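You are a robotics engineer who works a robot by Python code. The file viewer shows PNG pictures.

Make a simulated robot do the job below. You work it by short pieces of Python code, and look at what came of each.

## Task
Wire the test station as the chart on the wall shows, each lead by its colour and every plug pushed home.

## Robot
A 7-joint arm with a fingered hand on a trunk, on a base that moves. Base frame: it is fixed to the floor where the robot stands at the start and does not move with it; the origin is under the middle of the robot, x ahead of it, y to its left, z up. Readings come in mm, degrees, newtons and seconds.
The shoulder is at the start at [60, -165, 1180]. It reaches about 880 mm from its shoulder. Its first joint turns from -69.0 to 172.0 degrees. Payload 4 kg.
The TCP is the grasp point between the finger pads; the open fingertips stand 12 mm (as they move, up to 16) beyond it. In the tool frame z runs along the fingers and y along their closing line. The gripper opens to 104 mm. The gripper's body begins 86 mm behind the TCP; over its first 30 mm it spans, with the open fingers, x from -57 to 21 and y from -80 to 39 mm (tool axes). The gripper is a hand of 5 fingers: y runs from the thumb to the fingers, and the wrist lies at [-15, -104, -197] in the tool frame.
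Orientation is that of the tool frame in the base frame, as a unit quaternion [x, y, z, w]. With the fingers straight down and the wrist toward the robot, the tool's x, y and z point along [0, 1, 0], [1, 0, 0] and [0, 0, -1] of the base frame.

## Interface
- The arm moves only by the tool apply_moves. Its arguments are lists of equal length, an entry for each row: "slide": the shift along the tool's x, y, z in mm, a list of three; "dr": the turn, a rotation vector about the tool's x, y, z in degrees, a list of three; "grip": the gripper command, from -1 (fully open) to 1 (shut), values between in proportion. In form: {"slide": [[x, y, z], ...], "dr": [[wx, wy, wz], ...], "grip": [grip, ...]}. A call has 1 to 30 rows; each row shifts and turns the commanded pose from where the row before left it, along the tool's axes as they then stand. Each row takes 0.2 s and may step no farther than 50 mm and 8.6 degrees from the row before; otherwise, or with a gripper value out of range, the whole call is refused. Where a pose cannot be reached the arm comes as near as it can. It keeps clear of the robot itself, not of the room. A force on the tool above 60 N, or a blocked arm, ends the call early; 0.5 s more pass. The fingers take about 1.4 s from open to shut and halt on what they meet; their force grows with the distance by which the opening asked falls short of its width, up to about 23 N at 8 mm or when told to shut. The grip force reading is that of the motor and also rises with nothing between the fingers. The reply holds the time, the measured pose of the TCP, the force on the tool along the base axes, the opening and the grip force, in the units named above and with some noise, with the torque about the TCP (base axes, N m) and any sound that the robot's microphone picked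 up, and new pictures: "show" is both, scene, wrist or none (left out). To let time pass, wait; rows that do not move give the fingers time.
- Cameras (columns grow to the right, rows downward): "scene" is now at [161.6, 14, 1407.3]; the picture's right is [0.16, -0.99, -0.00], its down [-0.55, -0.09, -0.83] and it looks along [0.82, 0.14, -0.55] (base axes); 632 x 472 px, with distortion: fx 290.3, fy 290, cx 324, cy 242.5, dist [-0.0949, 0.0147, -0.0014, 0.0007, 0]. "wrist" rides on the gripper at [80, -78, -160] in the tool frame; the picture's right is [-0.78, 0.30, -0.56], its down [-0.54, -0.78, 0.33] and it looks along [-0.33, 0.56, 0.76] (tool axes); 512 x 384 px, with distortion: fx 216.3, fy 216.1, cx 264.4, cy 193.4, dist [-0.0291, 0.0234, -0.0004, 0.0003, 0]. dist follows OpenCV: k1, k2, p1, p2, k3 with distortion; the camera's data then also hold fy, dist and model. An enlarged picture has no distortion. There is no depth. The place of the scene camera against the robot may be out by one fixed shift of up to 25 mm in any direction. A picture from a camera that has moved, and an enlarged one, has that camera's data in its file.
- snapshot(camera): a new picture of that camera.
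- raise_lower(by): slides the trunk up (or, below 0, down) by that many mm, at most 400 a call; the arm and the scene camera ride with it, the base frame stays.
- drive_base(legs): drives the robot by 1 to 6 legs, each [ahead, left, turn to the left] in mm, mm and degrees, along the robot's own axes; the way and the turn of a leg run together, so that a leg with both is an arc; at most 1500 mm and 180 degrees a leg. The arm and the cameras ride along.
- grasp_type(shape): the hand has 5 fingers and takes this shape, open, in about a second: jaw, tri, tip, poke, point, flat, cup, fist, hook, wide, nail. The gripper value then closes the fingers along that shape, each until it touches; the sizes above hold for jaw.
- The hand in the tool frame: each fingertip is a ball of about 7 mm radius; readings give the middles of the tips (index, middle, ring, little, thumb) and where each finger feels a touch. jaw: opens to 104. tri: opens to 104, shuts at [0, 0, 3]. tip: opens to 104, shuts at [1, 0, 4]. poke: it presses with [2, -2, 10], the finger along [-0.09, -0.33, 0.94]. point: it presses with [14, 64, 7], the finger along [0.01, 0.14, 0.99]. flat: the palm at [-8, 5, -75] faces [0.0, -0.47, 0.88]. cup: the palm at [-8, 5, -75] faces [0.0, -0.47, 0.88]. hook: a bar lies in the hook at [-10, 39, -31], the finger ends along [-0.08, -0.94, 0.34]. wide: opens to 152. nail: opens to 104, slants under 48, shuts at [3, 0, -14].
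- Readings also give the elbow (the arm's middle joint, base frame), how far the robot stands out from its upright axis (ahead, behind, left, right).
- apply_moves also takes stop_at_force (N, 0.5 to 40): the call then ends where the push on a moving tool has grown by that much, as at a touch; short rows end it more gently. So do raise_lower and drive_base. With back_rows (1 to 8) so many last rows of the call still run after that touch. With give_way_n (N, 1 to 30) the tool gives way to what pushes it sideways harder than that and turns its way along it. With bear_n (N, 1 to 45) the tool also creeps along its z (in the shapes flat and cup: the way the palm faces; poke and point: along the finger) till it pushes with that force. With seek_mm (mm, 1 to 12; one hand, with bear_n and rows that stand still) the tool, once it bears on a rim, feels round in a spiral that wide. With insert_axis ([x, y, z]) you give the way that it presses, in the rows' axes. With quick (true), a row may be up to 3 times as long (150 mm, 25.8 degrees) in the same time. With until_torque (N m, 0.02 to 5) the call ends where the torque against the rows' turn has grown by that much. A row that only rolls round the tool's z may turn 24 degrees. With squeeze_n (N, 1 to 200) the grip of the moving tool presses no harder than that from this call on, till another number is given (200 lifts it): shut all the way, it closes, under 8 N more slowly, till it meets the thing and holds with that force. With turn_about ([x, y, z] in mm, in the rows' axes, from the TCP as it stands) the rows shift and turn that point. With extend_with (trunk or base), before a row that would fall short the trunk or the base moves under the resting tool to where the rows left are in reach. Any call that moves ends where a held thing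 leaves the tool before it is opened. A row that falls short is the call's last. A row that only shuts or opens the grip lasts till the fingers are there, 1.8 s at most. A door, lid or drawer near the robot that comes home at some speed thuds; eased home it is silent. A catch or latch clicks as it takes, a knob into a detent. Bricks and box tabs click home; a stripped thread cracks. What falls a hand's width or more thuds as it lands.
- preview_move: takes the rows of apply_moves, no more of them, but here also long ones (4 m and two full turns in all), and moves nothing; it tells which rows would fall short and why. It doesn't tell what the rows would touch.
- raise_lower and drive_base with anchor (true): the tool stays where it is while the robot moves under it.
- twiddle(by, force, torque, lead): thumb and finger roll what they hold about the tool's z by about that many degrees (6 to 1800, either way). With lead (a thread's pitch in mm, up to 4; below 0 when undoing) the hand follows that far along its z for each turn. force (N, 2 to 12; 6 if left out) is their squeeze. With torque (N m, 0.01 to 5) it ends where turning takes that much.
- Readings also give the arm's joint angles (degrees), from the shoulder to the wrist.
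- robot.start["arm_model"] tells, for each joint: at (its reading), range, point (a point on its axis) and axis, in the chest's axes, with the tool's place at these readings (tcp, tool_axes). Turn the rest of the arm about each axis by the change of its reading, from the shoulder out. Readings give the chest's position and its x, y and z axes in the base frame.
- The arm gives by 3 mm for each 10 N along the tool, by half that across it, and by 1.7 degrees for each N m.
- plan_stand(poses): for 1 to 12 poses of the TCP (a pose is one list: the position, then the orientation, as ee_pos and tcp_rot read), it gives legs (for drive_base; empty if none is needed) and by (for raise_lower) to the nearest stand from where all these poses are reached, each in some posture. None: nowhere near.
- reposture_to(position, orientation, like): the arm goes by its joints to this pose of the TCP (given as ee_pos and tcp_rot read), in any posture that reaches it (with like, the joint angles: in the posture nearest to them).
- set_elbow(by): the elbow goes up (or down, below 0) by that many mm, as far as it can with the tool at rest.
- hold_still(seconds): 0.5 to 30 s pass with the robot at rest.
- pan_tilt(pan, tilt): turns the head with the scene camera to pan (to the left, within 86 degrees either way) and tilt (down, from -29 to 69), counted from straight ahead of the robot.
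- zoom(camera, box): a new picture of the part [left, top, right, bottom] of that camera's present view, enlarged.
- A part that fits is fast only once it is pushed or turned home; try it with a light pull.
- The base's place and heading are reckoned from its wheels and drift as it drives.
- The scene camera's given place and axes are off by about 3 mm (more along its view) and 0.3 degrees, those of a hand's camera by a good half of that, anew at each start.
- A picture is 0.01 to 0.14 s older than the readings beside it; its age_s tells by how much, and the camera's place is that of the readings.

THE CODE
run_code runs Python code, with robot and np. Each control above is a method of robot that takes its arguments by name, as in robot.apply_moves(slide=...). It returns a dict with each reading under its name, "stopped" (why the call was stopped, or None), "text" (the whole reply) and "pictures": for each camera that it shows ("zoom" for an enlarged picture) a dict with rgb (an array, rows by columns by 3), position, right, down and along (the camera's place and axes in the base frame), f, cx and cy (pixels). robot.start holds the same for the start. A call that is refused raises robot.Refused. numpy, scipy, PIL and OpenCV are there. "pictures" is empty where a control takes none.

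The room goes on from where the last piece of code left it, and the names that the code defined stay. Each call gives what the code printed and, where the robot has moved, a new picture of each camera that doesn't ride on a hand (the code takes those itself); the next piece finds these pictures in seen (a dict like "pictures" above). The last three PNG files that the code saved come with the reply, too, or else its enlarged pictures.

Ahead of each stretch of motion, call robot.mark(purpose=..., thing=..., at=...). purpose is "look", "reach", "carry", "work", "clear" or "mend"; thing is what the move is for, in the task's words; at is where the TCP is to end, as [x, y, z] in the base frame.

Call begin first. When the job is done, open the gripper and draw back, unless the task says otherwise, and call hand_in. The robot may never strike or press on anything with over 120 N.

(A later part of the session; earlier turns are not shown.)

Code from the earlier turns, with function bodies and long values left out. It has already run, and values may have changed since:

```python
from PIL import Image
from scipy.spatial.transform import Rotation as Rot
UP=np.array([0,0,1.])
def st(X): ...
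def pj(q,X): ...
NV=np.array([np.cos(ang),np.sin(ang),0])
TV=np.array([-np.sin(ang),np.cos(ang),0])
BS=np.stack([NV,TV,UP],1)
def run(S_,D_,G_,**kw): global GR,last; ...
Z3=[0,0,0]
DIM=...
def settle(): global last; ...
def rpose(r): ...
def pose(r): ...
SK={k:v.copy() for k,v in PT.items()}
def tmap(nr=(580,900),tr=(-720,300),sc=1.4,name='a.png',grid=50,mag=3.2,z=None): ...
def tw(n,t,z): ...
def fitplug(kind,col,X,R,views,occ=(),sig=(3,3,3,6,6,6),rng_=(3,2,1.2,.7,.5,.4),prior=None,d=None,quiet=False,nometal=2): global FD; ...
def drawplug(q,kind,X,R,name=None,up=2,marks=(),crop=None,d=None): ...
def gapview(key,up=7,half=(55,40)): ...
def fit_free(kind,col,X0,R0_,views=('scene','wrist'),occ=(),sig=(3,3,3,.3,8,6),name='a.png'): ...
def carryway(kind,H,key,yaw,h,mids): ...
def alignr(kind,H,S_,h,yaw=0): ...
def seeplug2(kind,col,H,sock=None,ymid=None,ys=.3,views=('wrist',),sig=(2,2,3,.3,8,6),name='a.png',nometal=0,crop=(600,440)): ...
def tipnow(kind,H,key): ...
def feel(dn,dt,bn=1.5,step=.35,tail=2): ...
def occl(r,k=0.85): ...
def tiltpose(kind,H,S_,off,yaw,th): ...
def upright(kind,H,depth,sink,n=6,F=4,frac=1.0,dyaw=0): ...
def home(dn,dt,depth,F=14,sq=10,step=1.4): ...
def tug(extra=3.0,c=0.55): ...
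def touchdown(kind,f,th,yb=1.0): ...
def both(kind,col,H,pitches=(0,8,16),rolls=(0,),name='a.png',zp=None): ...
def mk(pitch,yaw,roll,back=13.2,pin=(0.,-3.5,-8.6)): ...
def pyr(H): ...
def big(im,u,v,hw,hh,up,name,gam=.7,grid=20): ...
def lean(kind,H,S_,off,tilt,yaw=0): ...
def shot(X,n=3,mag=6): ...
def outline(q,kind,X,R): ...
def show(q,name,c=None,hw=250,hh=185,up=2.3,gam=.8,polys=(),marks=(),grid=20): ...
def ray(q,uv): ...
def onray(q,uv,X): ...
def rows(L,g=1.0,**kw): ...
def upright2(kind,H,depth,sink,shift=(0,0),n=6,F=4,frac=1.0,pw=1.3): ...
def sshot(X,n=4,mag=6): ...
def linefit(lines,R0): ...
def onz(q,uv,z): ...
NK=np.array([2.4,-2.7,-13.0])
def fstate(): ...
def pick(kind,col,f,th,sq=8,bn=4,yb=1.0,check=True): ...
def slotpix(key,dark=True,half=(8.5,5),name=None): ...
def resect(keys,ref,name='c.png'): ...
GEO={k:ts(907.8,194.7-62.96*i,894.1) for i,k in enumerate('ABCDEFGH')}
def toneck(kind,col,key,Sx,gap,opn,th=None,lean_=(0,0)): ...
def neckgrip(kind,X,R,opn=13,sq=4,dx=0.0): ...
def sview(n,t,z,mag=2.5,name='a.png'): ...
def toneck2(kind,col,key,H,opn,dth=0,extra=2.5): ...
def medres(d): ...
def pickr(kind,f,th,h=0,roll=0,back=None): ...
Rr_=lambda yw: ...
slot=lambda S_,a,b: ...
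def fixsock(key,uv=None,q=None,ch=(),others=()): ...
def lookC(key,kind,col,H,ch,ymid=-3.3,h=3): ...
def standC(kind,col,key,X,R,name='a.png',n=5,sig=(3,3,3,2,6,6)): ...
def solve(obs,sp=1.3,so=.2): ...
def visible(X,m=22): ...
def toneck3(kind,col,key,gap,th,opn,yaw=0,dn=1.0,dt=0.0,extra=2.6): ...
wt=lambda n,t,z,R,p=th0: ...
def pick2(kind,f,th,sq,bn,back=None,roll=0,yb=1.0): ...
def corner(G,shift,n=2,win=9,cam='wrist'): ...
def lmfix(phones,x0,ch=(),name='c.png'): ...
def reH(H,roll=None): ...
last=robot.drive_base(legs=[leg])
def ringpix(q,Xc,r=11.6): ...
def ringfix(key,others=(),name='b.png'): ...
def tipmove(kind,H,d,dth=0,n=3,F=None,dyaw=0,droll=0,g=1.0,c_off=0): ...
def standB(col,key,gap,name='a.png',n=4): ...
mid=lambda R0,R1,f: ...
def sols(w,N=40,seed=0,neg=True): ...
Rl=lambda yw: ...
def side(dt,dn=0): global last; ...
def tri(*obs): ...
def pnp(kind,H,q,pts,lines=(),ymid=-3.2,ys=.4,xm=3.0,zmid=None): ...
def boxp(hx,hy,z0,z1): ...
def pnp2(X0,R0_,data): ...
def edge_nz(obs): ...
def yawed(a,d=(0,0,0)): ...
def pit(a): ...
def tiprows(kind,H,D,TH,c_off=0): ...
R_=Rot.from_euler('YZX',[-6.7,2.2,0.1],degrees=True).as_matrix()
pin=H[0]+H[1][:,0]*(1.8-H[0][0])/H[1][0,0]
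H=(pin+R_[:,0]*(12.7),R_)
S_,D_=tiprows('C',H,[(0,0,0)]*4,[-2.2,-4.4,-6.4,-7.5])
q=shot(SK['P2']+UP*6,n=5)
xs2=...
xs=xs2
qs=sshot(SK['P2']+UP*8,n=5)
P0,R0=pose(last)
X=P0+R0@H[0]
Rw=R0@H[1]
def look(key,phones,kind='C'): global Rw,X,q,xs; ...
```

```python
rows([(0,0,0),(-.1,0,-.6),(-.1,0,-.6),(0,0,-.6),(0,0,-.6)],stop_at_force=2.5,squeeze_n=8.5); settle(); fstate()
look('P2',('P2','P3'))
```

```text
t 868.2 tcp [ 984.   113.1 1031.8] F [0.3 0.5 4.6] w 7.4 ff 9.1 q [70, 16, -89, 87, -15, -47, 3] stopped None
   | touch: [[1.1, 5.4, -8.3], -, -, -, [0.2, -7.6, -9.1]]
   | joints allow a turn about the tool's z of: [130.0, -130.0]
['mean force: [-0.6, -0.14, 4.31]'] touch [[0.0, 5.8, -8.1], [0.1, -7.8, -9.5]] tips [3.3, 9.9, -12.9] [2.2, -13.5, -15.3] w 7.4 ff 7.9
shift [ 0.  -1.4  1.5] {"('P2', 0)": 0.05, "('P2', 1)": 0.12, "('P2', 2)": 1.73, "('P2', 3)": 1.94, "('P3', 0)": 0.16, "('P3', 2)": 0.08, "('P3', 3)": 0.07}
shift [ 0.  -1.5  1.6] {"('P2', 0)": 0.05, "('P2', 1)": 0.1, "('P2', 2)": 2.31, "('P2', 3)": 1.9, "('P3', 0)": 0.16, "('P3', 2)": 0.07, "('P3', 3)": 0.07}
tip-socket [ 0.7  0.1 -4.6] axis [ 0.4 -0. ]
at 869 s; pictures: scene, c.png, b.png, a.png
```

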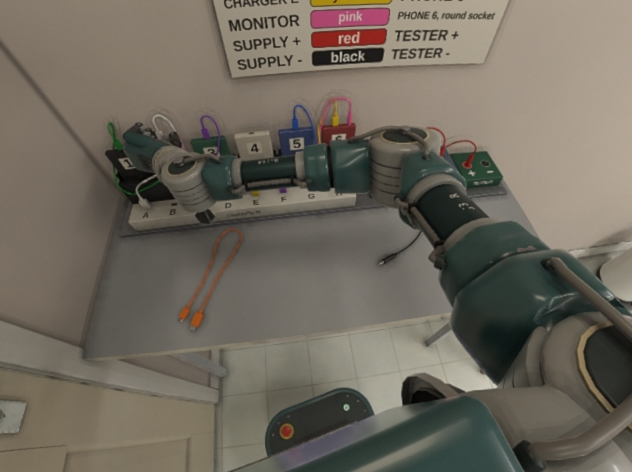

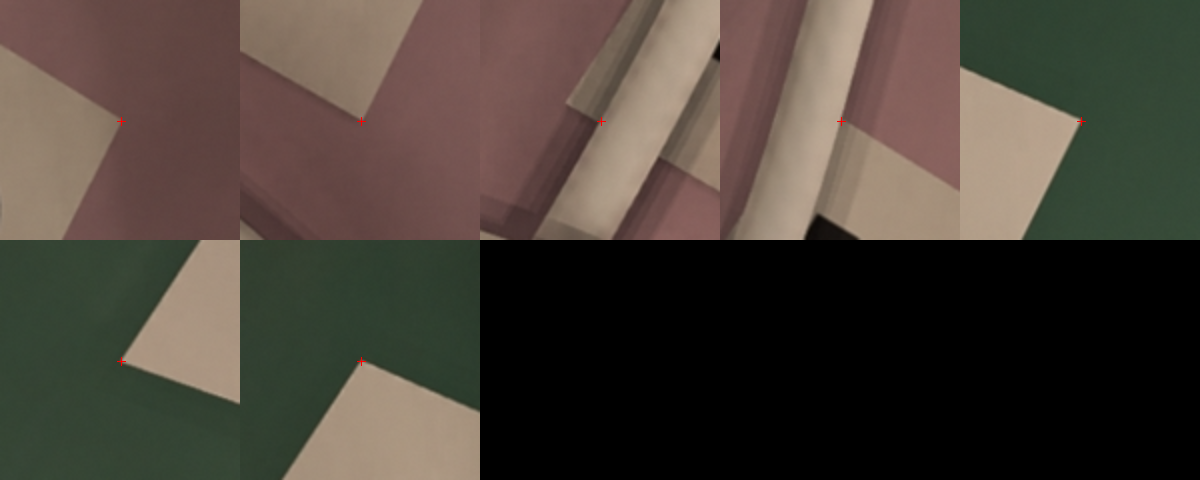

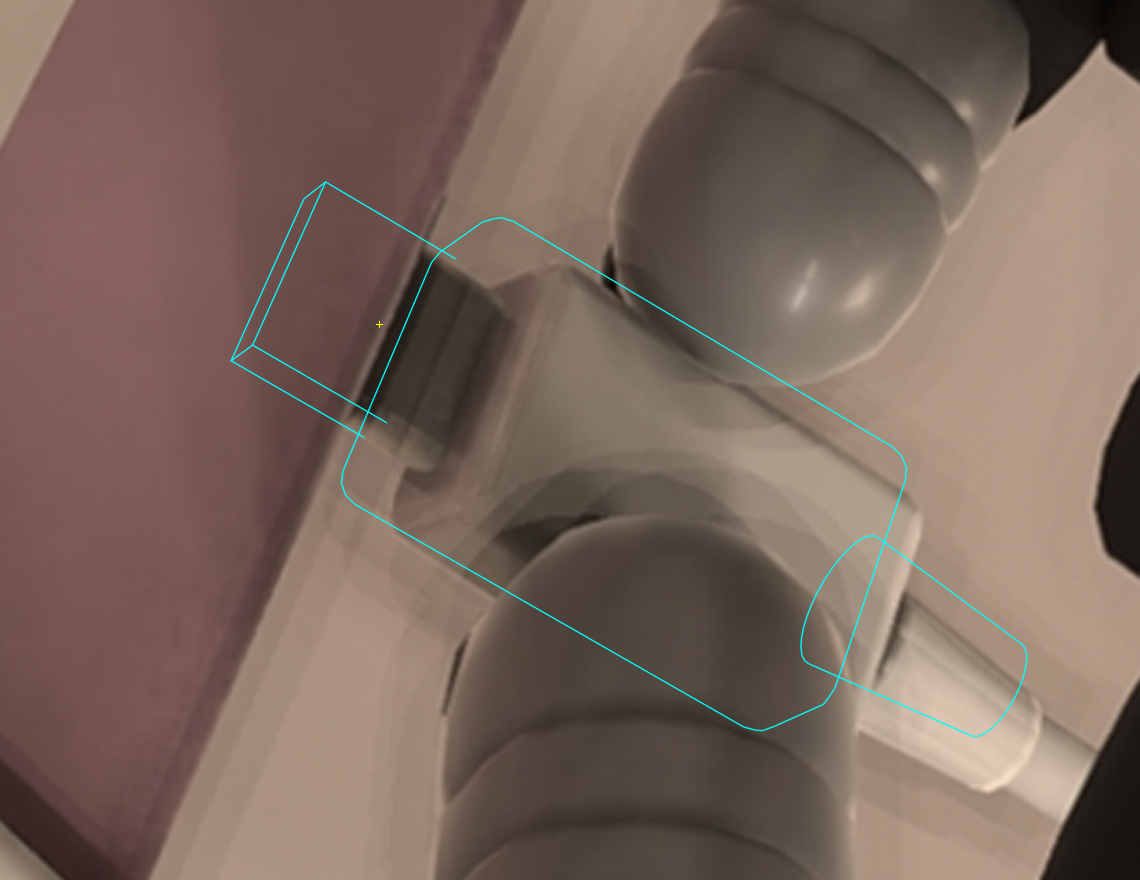

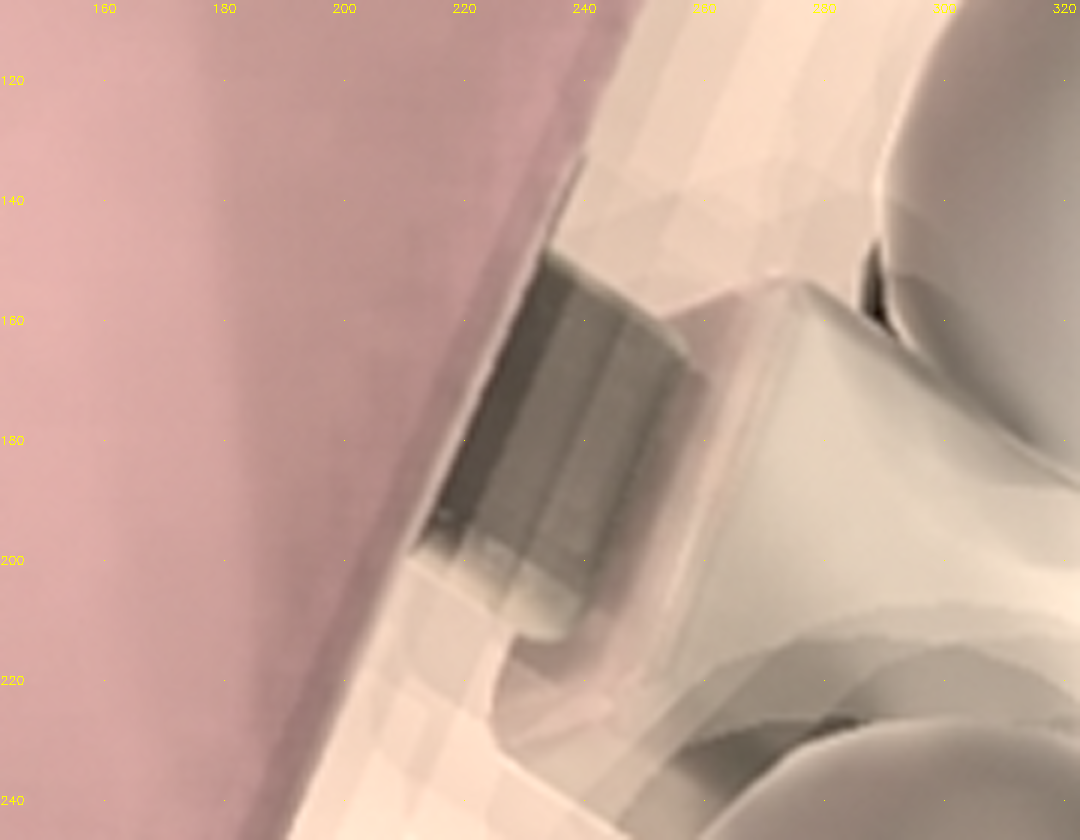

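```python
Rg=Rot.from_rotvec(TV*np.radians(8)).as_matrix()@Rw
Xg=SK['P2']-Rg[:,0]*5.1
X,R=standC('C','white','P2',Xg,Rg,sig=(3,3,3,2,6,6))
P0,R0=pose(last); Hn=(R0.T@(X-P0),R0.T@R); print(Hn[0],pyr(Hn)); print('pinch',Hn[0]+Hn[1][:,0]*(1-Hn[0][0])/Hn[1][0,0])
```

```text
fit d [ 1.4 -1.1 -0.2  0.4 -3.9  0.6] n 56 med 0.41 px
P2 tip [-0.2 -1.  -2.7] axis n,t [-3.7  0.5] yaw -0.4 | neck-socket [ 2.  -1.3 31.6] neck-NK in tool [-17.7  -2.7   3. ]
[12.6 -4.1 -8.7] [2.6 2.8 0.4]
pinch [ 1.  -4.6 -9.2]
at 869 s; pictures: a.png
```

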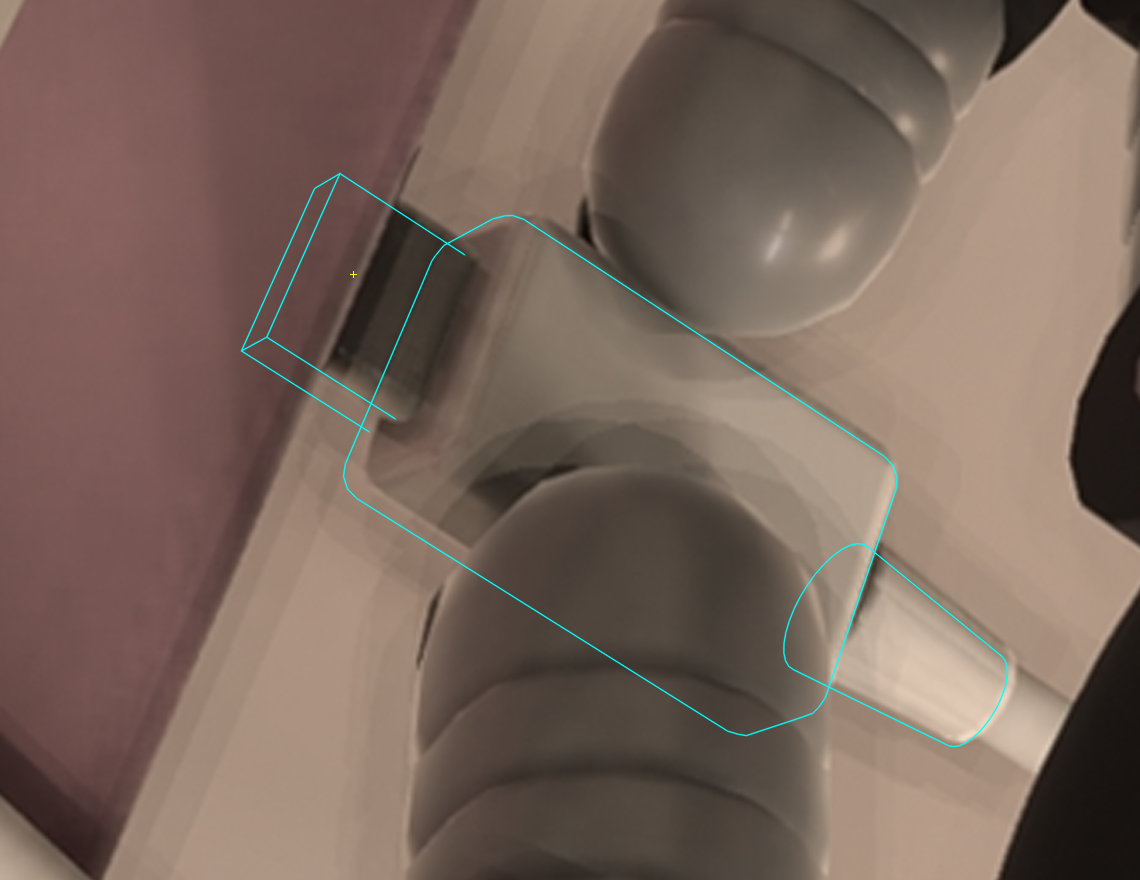

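```python
q=shot(SK['P2']+UP*14,n=5); qs2=sshot(SK['P2']+UP*8,n=5)
def hyp(key,kind,ln,lt,depth,yaw=0):
    R=Rot.from_rotvec(TV*np.radians(ln)-NV*np.radians(lt)).as_matrix()@Rot.from_rotvec(UP*np.radians(yaw)).as_matrix()@np.stack([-UP,TV,np.cross(-UP,TV)],1)
    return SK[key]-R[:,0]*(DIM[kind]['l']-depth),R
ims=[]
for ln in (8,13):
    Xh,Rh=hyp('P2','C',ln,0,1.5)
    ims.append(np.vstack([drawplug(q,'C',Xh,Rh,up=2.2,crop=(640,460)),drawplug(qs2,'C',Xh,Rh,up=3,crop=(640,460))]))
Image.fromarray(np.hstack(ims)).save('a.png')
```

```text
at 869 s; pictures: a.png
```

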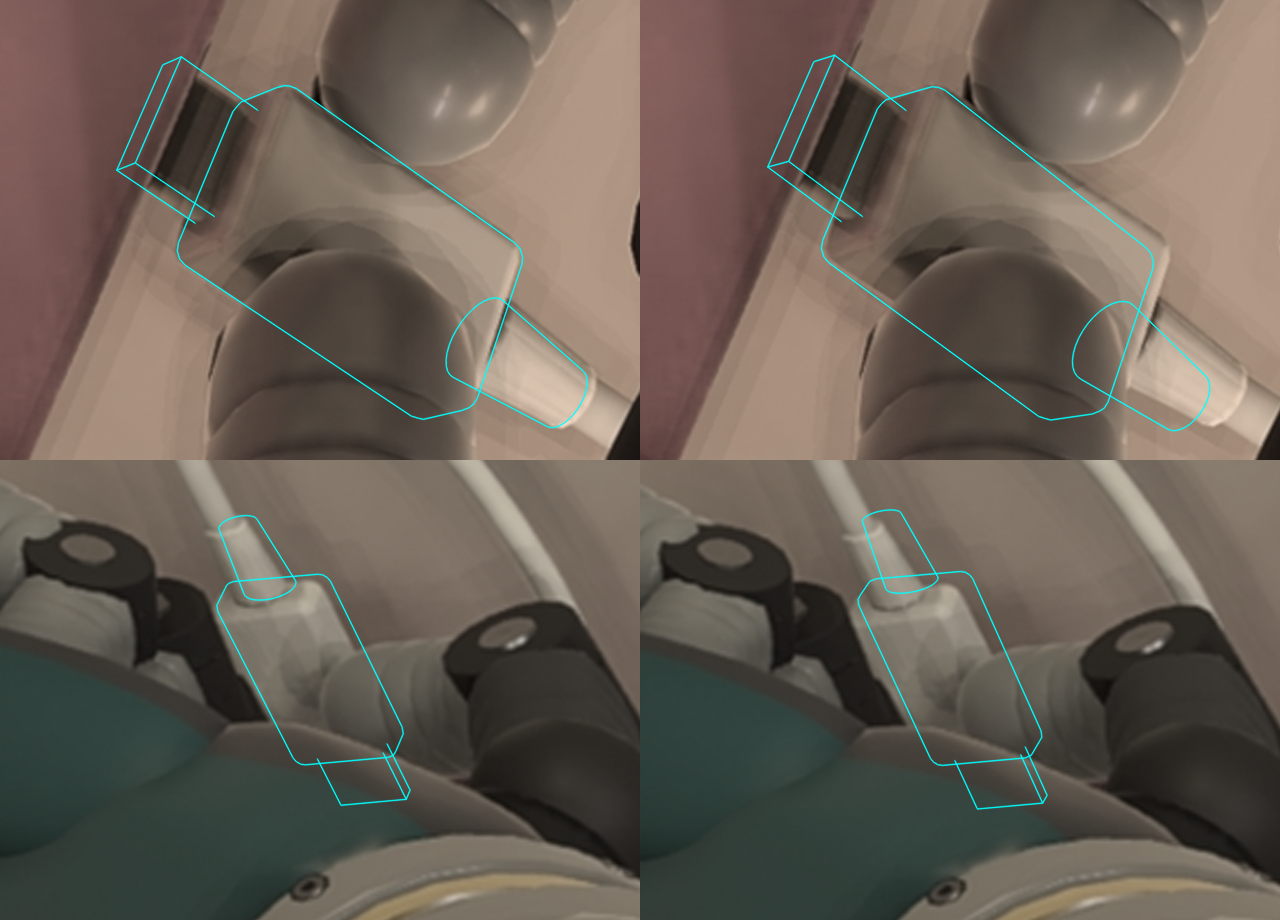

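```python
rows([(-.8,0,.3),(-.8,0,.1),(-.8,0,0),(-.7,0,-.1)],squeeze_n=6.5); settle(); fstate()
xs,obs,nm=lmfix(('P2','P3'),xs); xs,obs,nm=lmfix(('P2','P3'),xs); SK['P2']=GEO['P2']+xs
q=shot(SK['P2']+UP*14,n=5); qs2=sshot(SK['P2']+UP*8,n=5)
ims=[]
for ln in (-3,2):
    Xh,Rh=hyp('P2','C',ln,0,1.5)
    ims.append(np.vstack([drawplug(q,'C',Xh,Rh,up=2.2,crop=(640,460)),drawplug(qs2,'C',Xh,Rh,up=3,crop=(640,460))]))
Image.fromarray(np.hstack(ims)).save('a.png')
```

```text
t 869.7 tcp [ 981.3  113.3 1029.5] F [0.5 1.7 2.9] w 7.5 ff 6.4 q [70, 16, -89, 88, -16, -48, 3] stopped None
   | touch: [[0.0, 5.0, -7.6], -, -, -, [-1.0, -6.3, -7.3]]
   | joints allow a turn about the tool's z of: [130.0, -130.0]
['mean force: [-0.21, 0.87, 2.32]'] touch [[0.3, 5.0, -8.1], [-1.1, -7.2, -8.0]] tips [3.3, 9.9, -12.9] [2.2, -13.5, -15.3] w 7.5 ff 6.6
shift [ 0.3 -1.1  1. ] {"('P2', 0)": 0.06, "('P2', 1)": 0.16, "('P2', 2)": 2.29, "('P2', 3)": 1.92, "('P3', 0)": 0.15, "('P3', 2)": 0.07, "('P3', 3)": 0.07}
shift [ 0.3 -1.1  1. ] {"('P2', 0)": 0.05, "('P2', 1)": 0.18, "('P2', 2)": 2.23, "('P2', 3)": 1.86, "('P3', 0)": 0.16, "('P3', 2)": 0.07, "('P3', 3)": 0.07}
at 870 s; pictures: scene, c.png, a.png
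```

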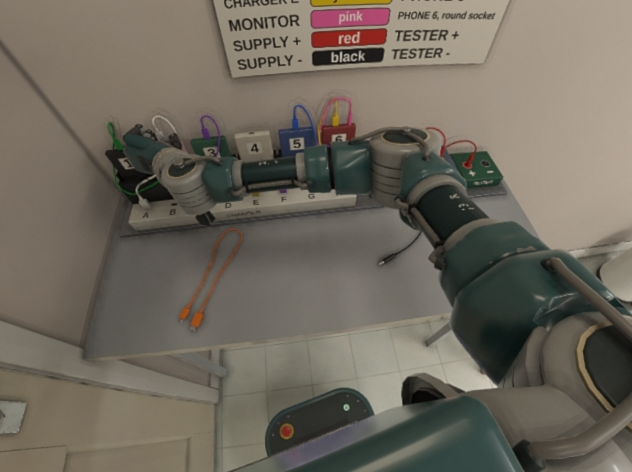

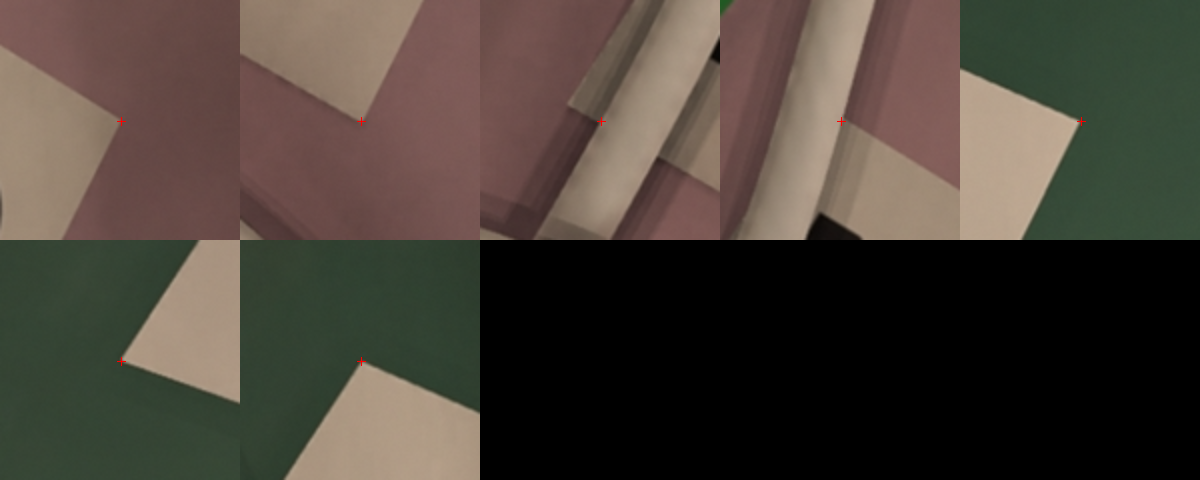

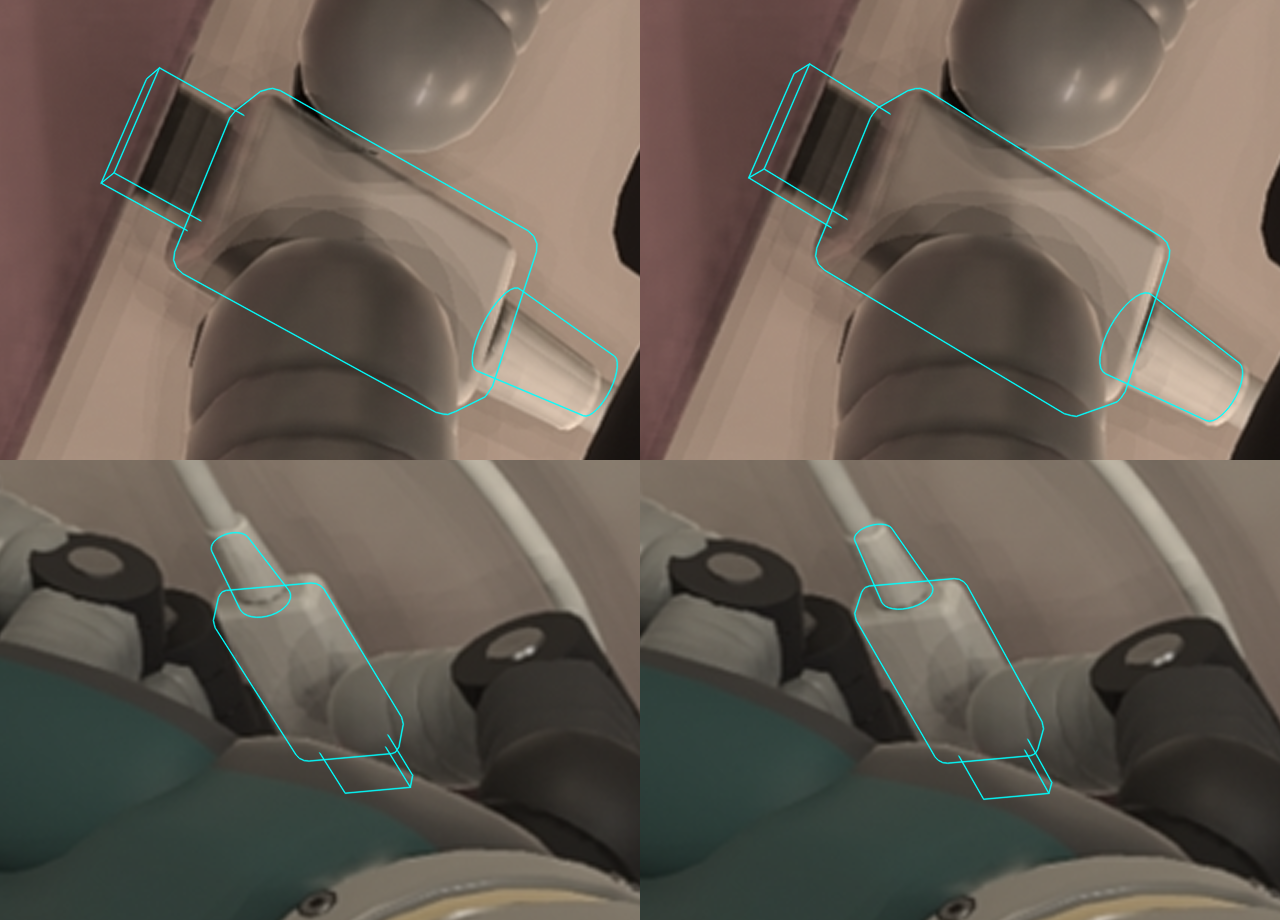

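```python
toneck3('C','white','P2',4.7,8,17,0,dn=2.0,dt=0)
xs,obs,nm=lmfix(('P2','P3'),xs); xs,obs,nm=lmfix(('P2','P3'),xs); SK['P2']=GEO['P2']+xs
q=shot(SK['P2']+UP*14,n=5); qs2=sshot(SK['P2']+UP*8,n=5)
ims=[]
for ln in (2,7):
    Xh,Rh=hyp('P2','C',ln,0,1.6)
    ims.append(np.vstack([drawplug(q,'C',Xh,Rh,up=2.2,crop=(640,460)),drawplug(qs2,'C',Xh,Rh,up=3,crop=(640,460))]))
Image.fromarray(np.hstack(ims)).save('a.png'); fstate()
```

```text
t 872.3 tcp [ 987.6  112.1 1050.9] F [-0.  -0.5  0.7] w 17.0 ff 0.0 q [71, 16, -87, 88, -12, -47, 3] stopped None
   | joints allow a turn about the tool's z of: [140.0, -140.0]
shift [-1.  -1.1 -0.5] {"('P2', 0)": 0.1, "('P2', 1)": 0.11, "('P2', 2)": 1.76, "('P2', 3)": 1.28, "('P3', 0)": 0.12, "('P3', 2)": 2.07, "('P3', 3)": 0.03}
shift [-1.2 -1.1 -0.6] {"('P2', 0)": 0.09, "('P2', 1)": 0.1, "('P2', 2)": 0.14, "('P2', 3)": 1.46, "('P3', 0)": 0.12, "('P3', 2)": 0.08, "('P3', 3)": 0.04}
['mean force: [-0.23, -0.14, -0.05]'] touch [] tips [3.2, 15.9, -13.8] [2.2, -16.4, -14.6] w 17.0 ff 0.1
at 873 s; pictures: scene, c.png, a.png
```

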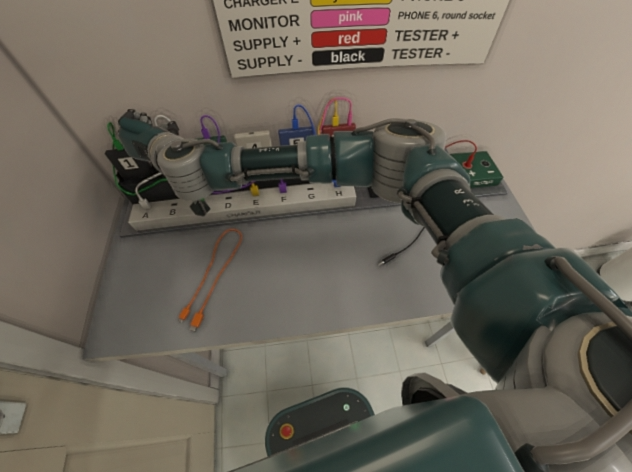

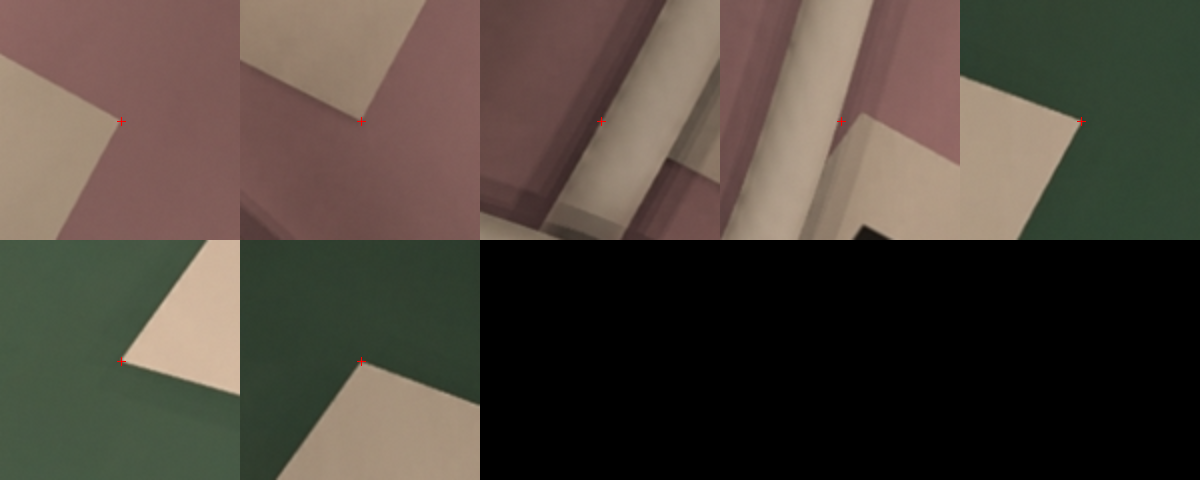

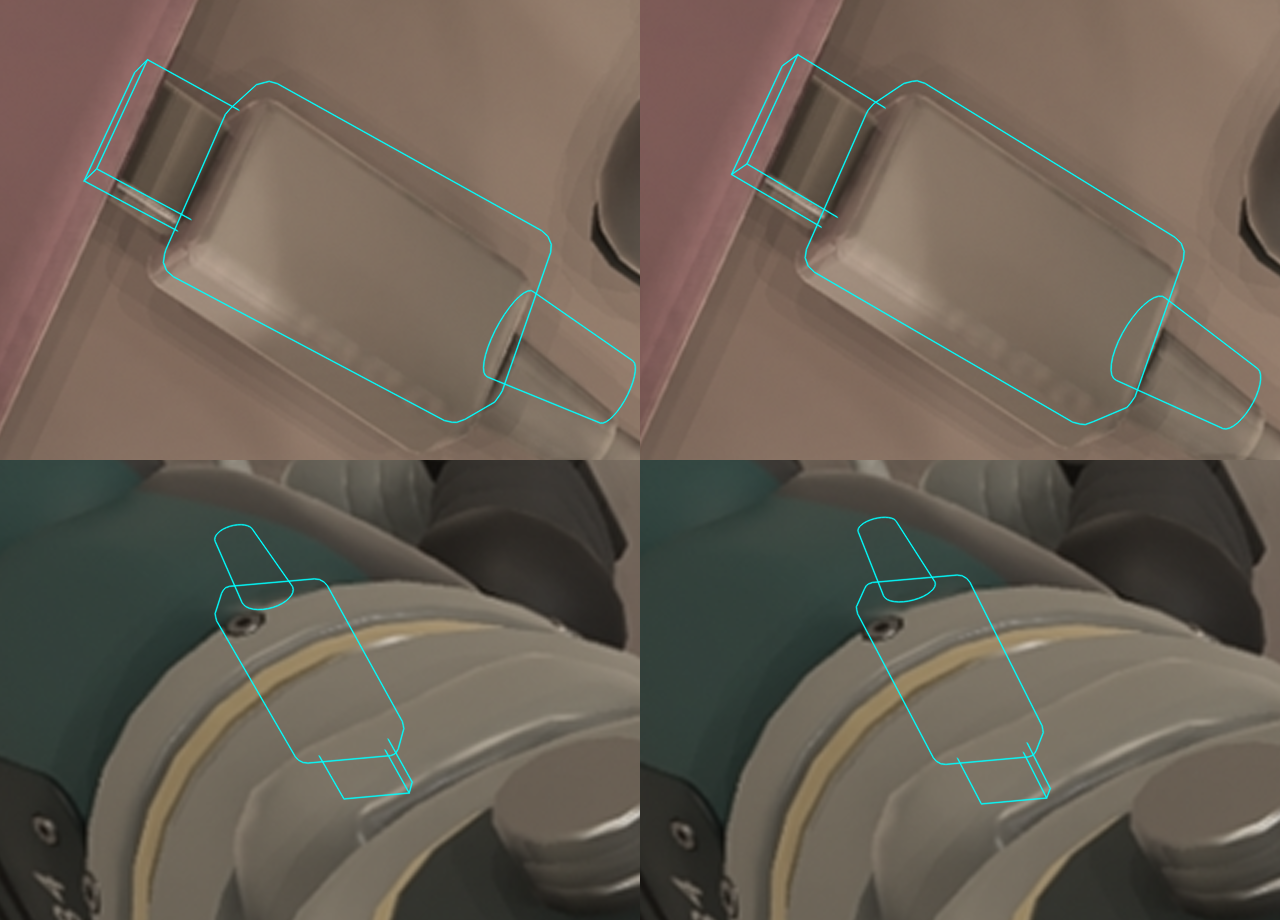

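```python
for ln,lt in ((7,-3),(11,-1)):
    Xh,Rh=hyp('P2','C',ln,lt,1.6)
    X,R=standC('C','white','P2',Xh,Rh,sig=(1,1,1,1,5,5),name='a.png' if ln==7 else 'b.png')
show(shot(SK['P2']+UP*20,n=6),'c.png',hw=200,hh=150,up=2.8)
```

```text
fit d [ 0.2 -0.5 -0.1 -0.2 -1.3  1.9] n 75 med 0.36 px
P2 tip [-0.2 -0.2 -1.8] axis n,t [-5.6  4.9] yaw -0.2 | neck-socket [ 3.2 -3.1 32.3] neck-NK in tool [ 3.2 -2.6  1.7]
fit d [ 0.1 -0.6 -0.4 -0.3 -4.6  3.6] n 76 med 0.31 px
P2 tip [-0.2 -0.2 -1.7] axis n,t [-6.4  4.6] yaw -0.3 | neck-socket [ 3.6 -2.9 32.4] neck-NK in tool [ 3.1 -2.5  2.1]
at 873 s; pictures: a.png, b.png, c.png
```

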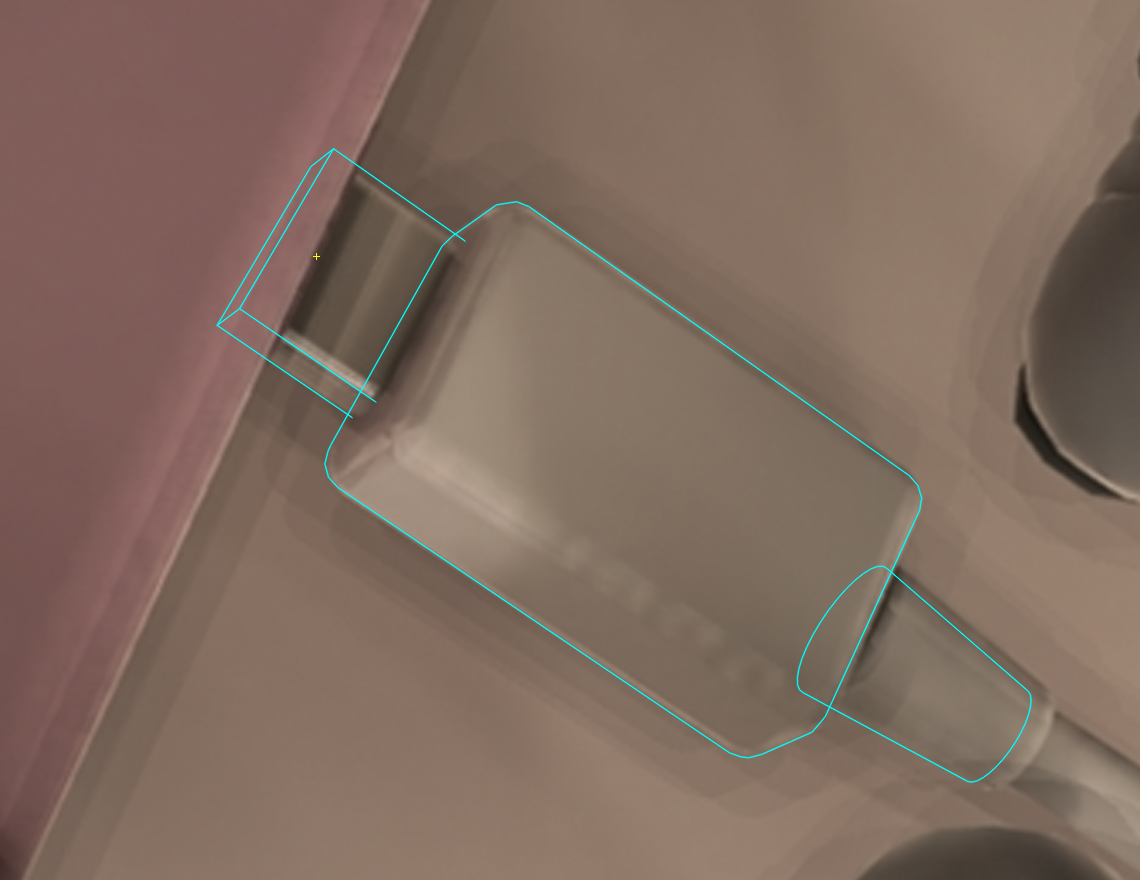

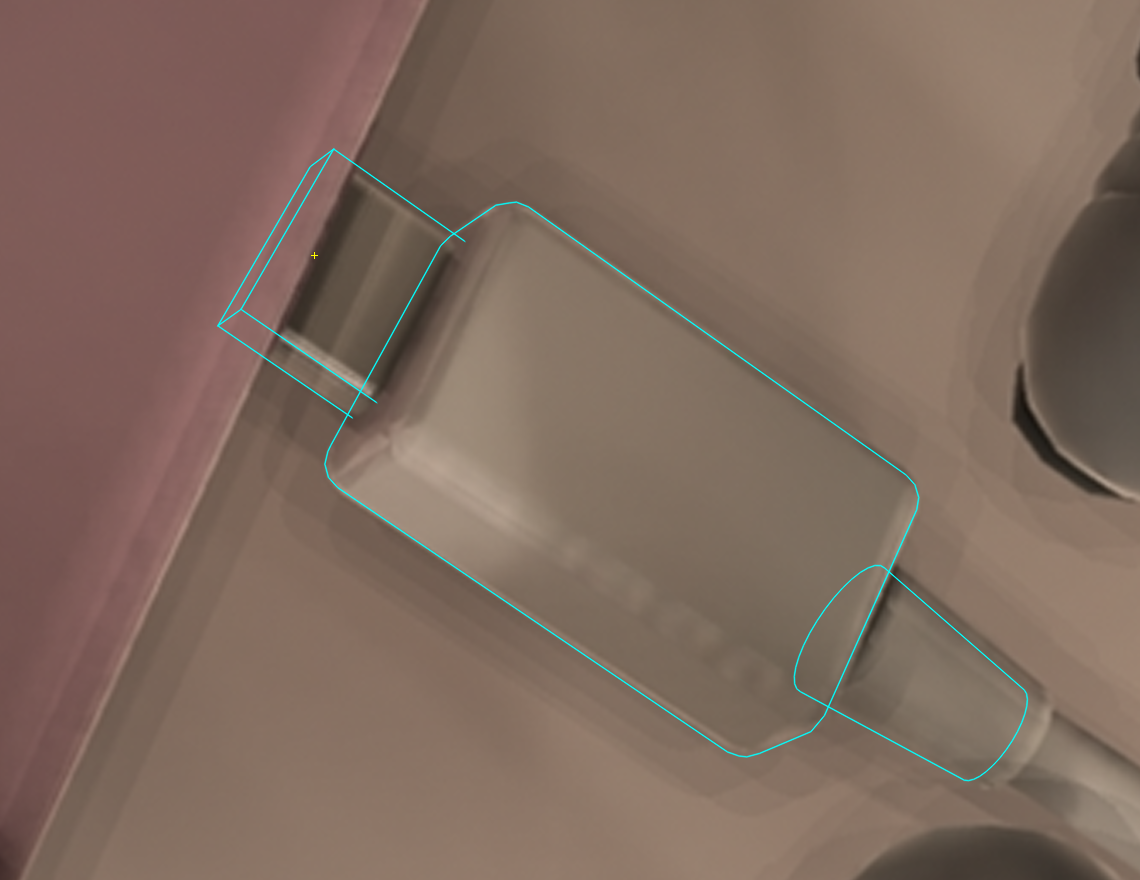

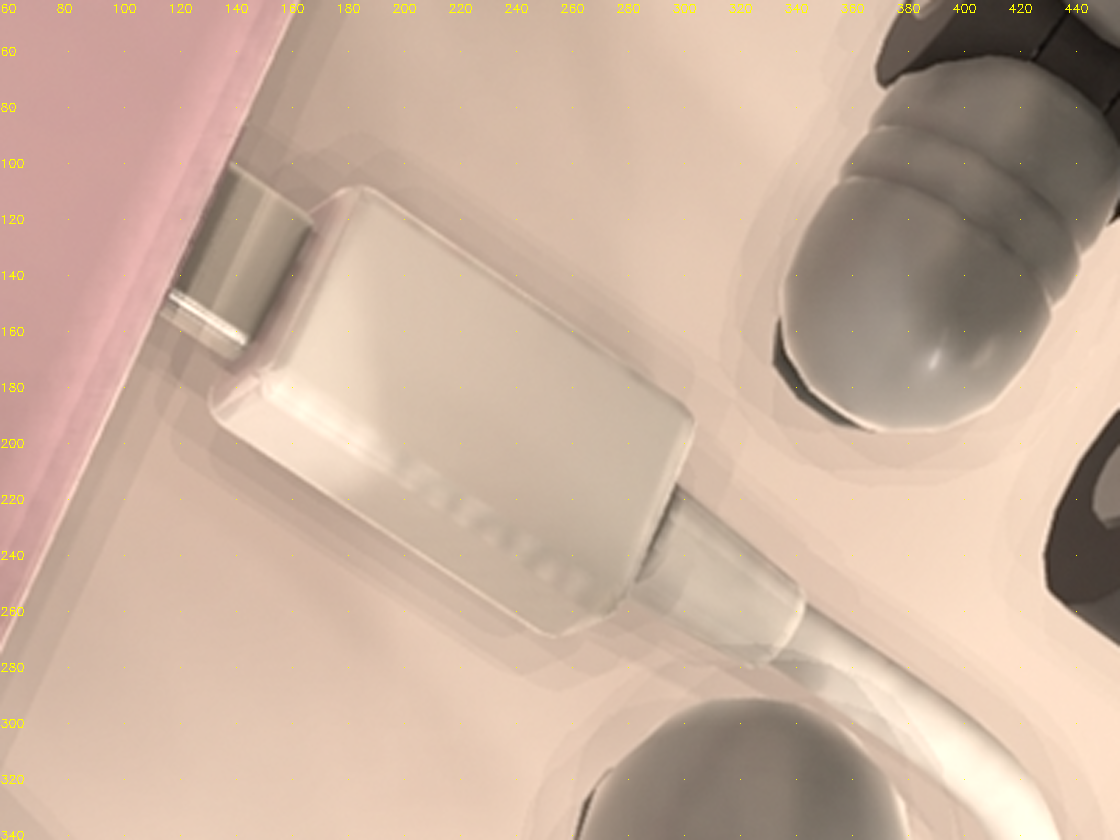

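```python
neckgrip('C',X,R,13,4,-1.2)
show(shot(SK['P2']+UP*20,n=3),'a.png',hw=200,hh=150,up=2.6)
```

```text
shift in tool [ 1.9 -2.5  2.1]
t 874.5 tcp [ 991.3  110.3 1050.8] F [-0.1  0.3  2.2] w 1.5 ff 3.7 q [71, 17, -87, 88, -13, -46, 4] stopped None
   | touch: [[6.5, 2.8, -12.5], -, -, -, [2.1, -4.9, -13.9]]
   | joints allow a turn about the tool's z of: [140.0, -140.0]
['mean force: [0.26, 0.79, 0.79]'] touch [[6.4, 2.8, -13.5], [2.7, -5.4, -14.6]] tips [3.6, 6.4, -12.4] [3.3, -11.3, -15.3] w 1.4 ff 3.5
at 875 s; pictures: scene, a.png
```

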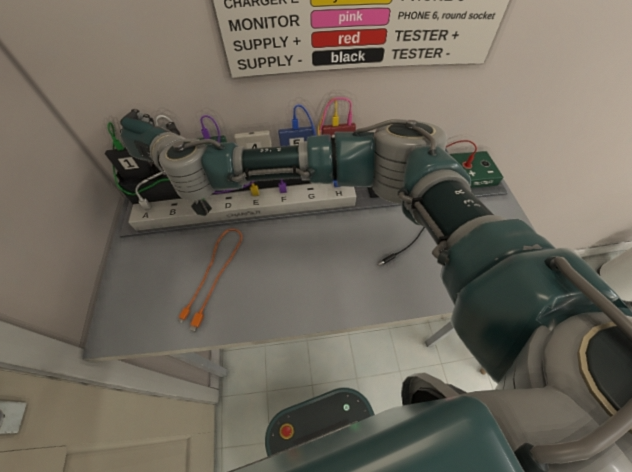

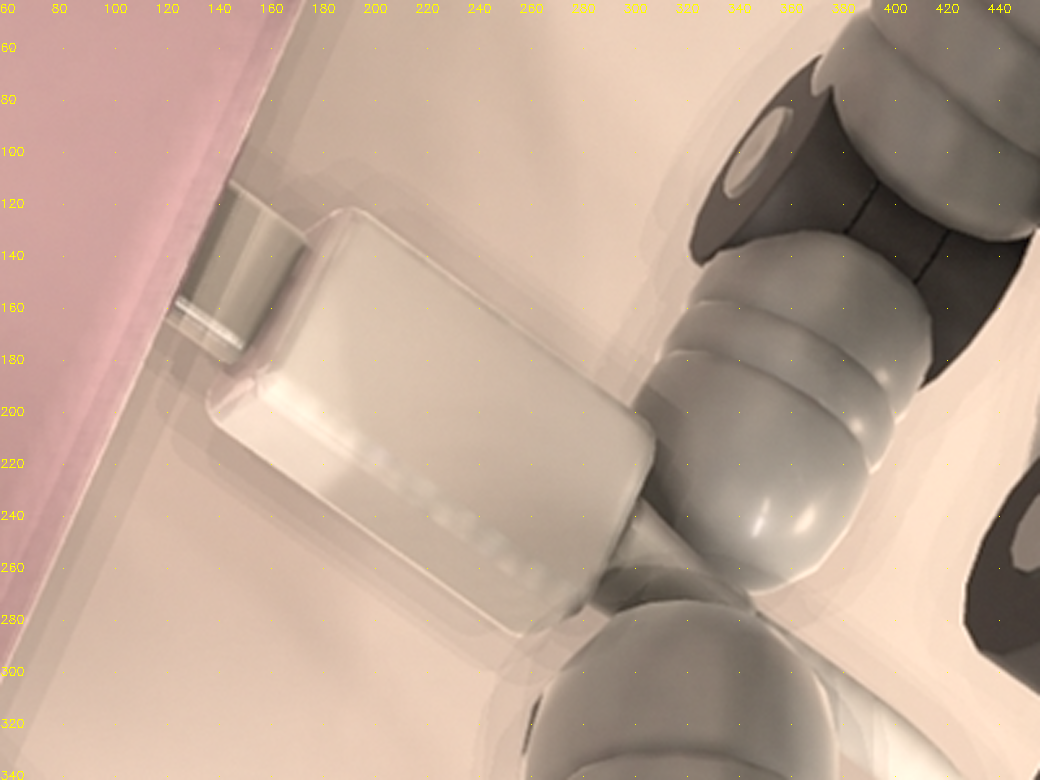

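```python
P0,R0=pose(last); d=st(P0+R0@NK-SK['P2']); print(d)
robot.mark(purpose='work',thing='press white small plug home in Phone 2',at=(P0+BS@np.array([-3,3.4,-7])).tolist())
home(-3.0,3.5,16,F=14,sq=7); settle(); fstate(); print(last['text'][-300:])
show(shot(SK['P2']+UP*18,n=3),'a.png',hw=200,hh=150,up=2.6)
```

```text
[ 5.6 -2.4 35.7]
t 878.4 tcp [ 986.   115.8 1043.3] F [0.7 0.3 4.4] w 0.0 ff 6.9 q [70, 16, -87, 88, -14, -46, 4] stopped stopped in row 13: the force on the tool changed by as much as was asked; the commanded pose now lies on the row's line, as far along as the tool got
   | touch: [[6.1, 2.2, -13.1], -, -, -, [2.7, -4.2, -14.4]]
   | joints allow a turn about the tool's z of: [120.0, -140.0]
   | heard: snap
   | stopped in row 13: the force on the tool changed by as much as was asked; the commanded pose now lies on the row's line, as far along as the tool got
['mean force: [-0.37, 0.9, 3.76]'] touch [[6.7, 1.4, -12.8], [2.2, -4.0, -14.0]] tips [3.3, 5.1, -13.0] [1.7, -10.0, -15.6] w 0.0 ff 6.9
9.2, 1106.6]
trunk travel left (down, up): [-716.0, 194.0]
robot x, y, heading: [357.7, -54.9, 28.4]
stands out: [704.0, 240.0, 240.0, 303.0]
chest position: [357.5, -53.7, 1221.9]
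chest axes: [[0.8799, 0.4752, -0.0026], [-0.4752, 0.8799, 0.0011], [0.0028, 0.0002, 1.0]]
head pan, tilt: [-20.1, 58.0]
at 879 s; pictures: scene, a.png
```

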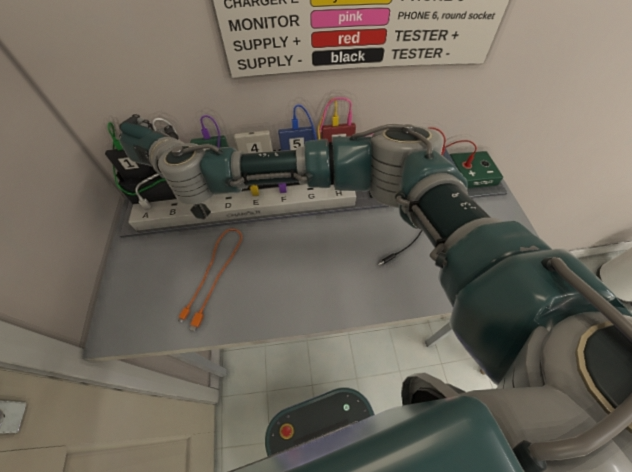

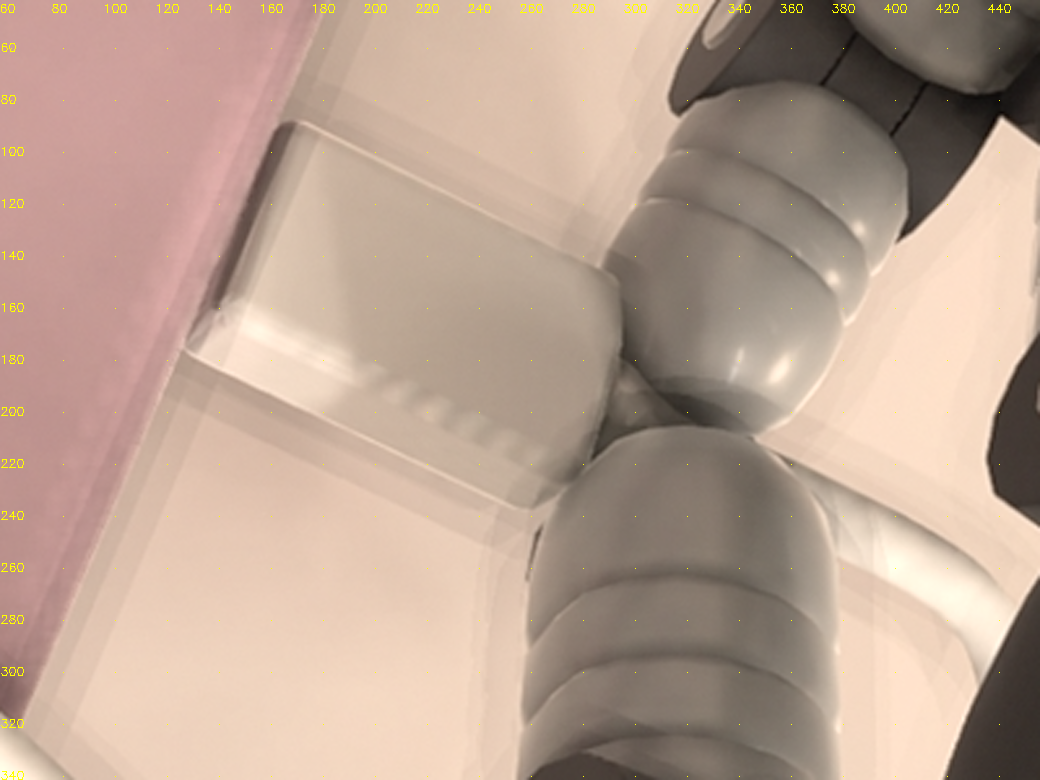

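```python
robot.mark(purpose='work',thing='light pull on white small plug',at=(pose(last)[0]+UP*3.9).tolist())
rows([(0,0,1.3)]*3,stop_at_force=5.5); settle(); fstate()
show(shot(SK['P2']+UP*18,n=3),'b.png',hw=200,hh=150,up=2.2)
tmap((590,900),(-60,200),3.2,'a.png',grid=20,mag=5)
```

```text
t 880.1 tcp [ 988.2  112.2 1044.2] F [-0.9  0.3  0.7] w 0.1 ff 3.2 q [70, 16, -87, 88, -13, -46, 3] stopped None
   | touch: [[5.8, 0.9, -13.1], -, -, -, [3.2, -3.9, -12.9]]
   | joints allow a turn about the tool's z of: [130.0, -140.0]
['mean force: [0.06, 0.01, -0.09]'] touch [[6.2, 0.6, -12.7], [2.9, -4.2, -13.2]] tips [5.3, 4.3, -12.9] [3.6, -9.7, -14.3] w 0.1 ff 2.6
at 881 s; pictures: scene, b.png, a.png
```

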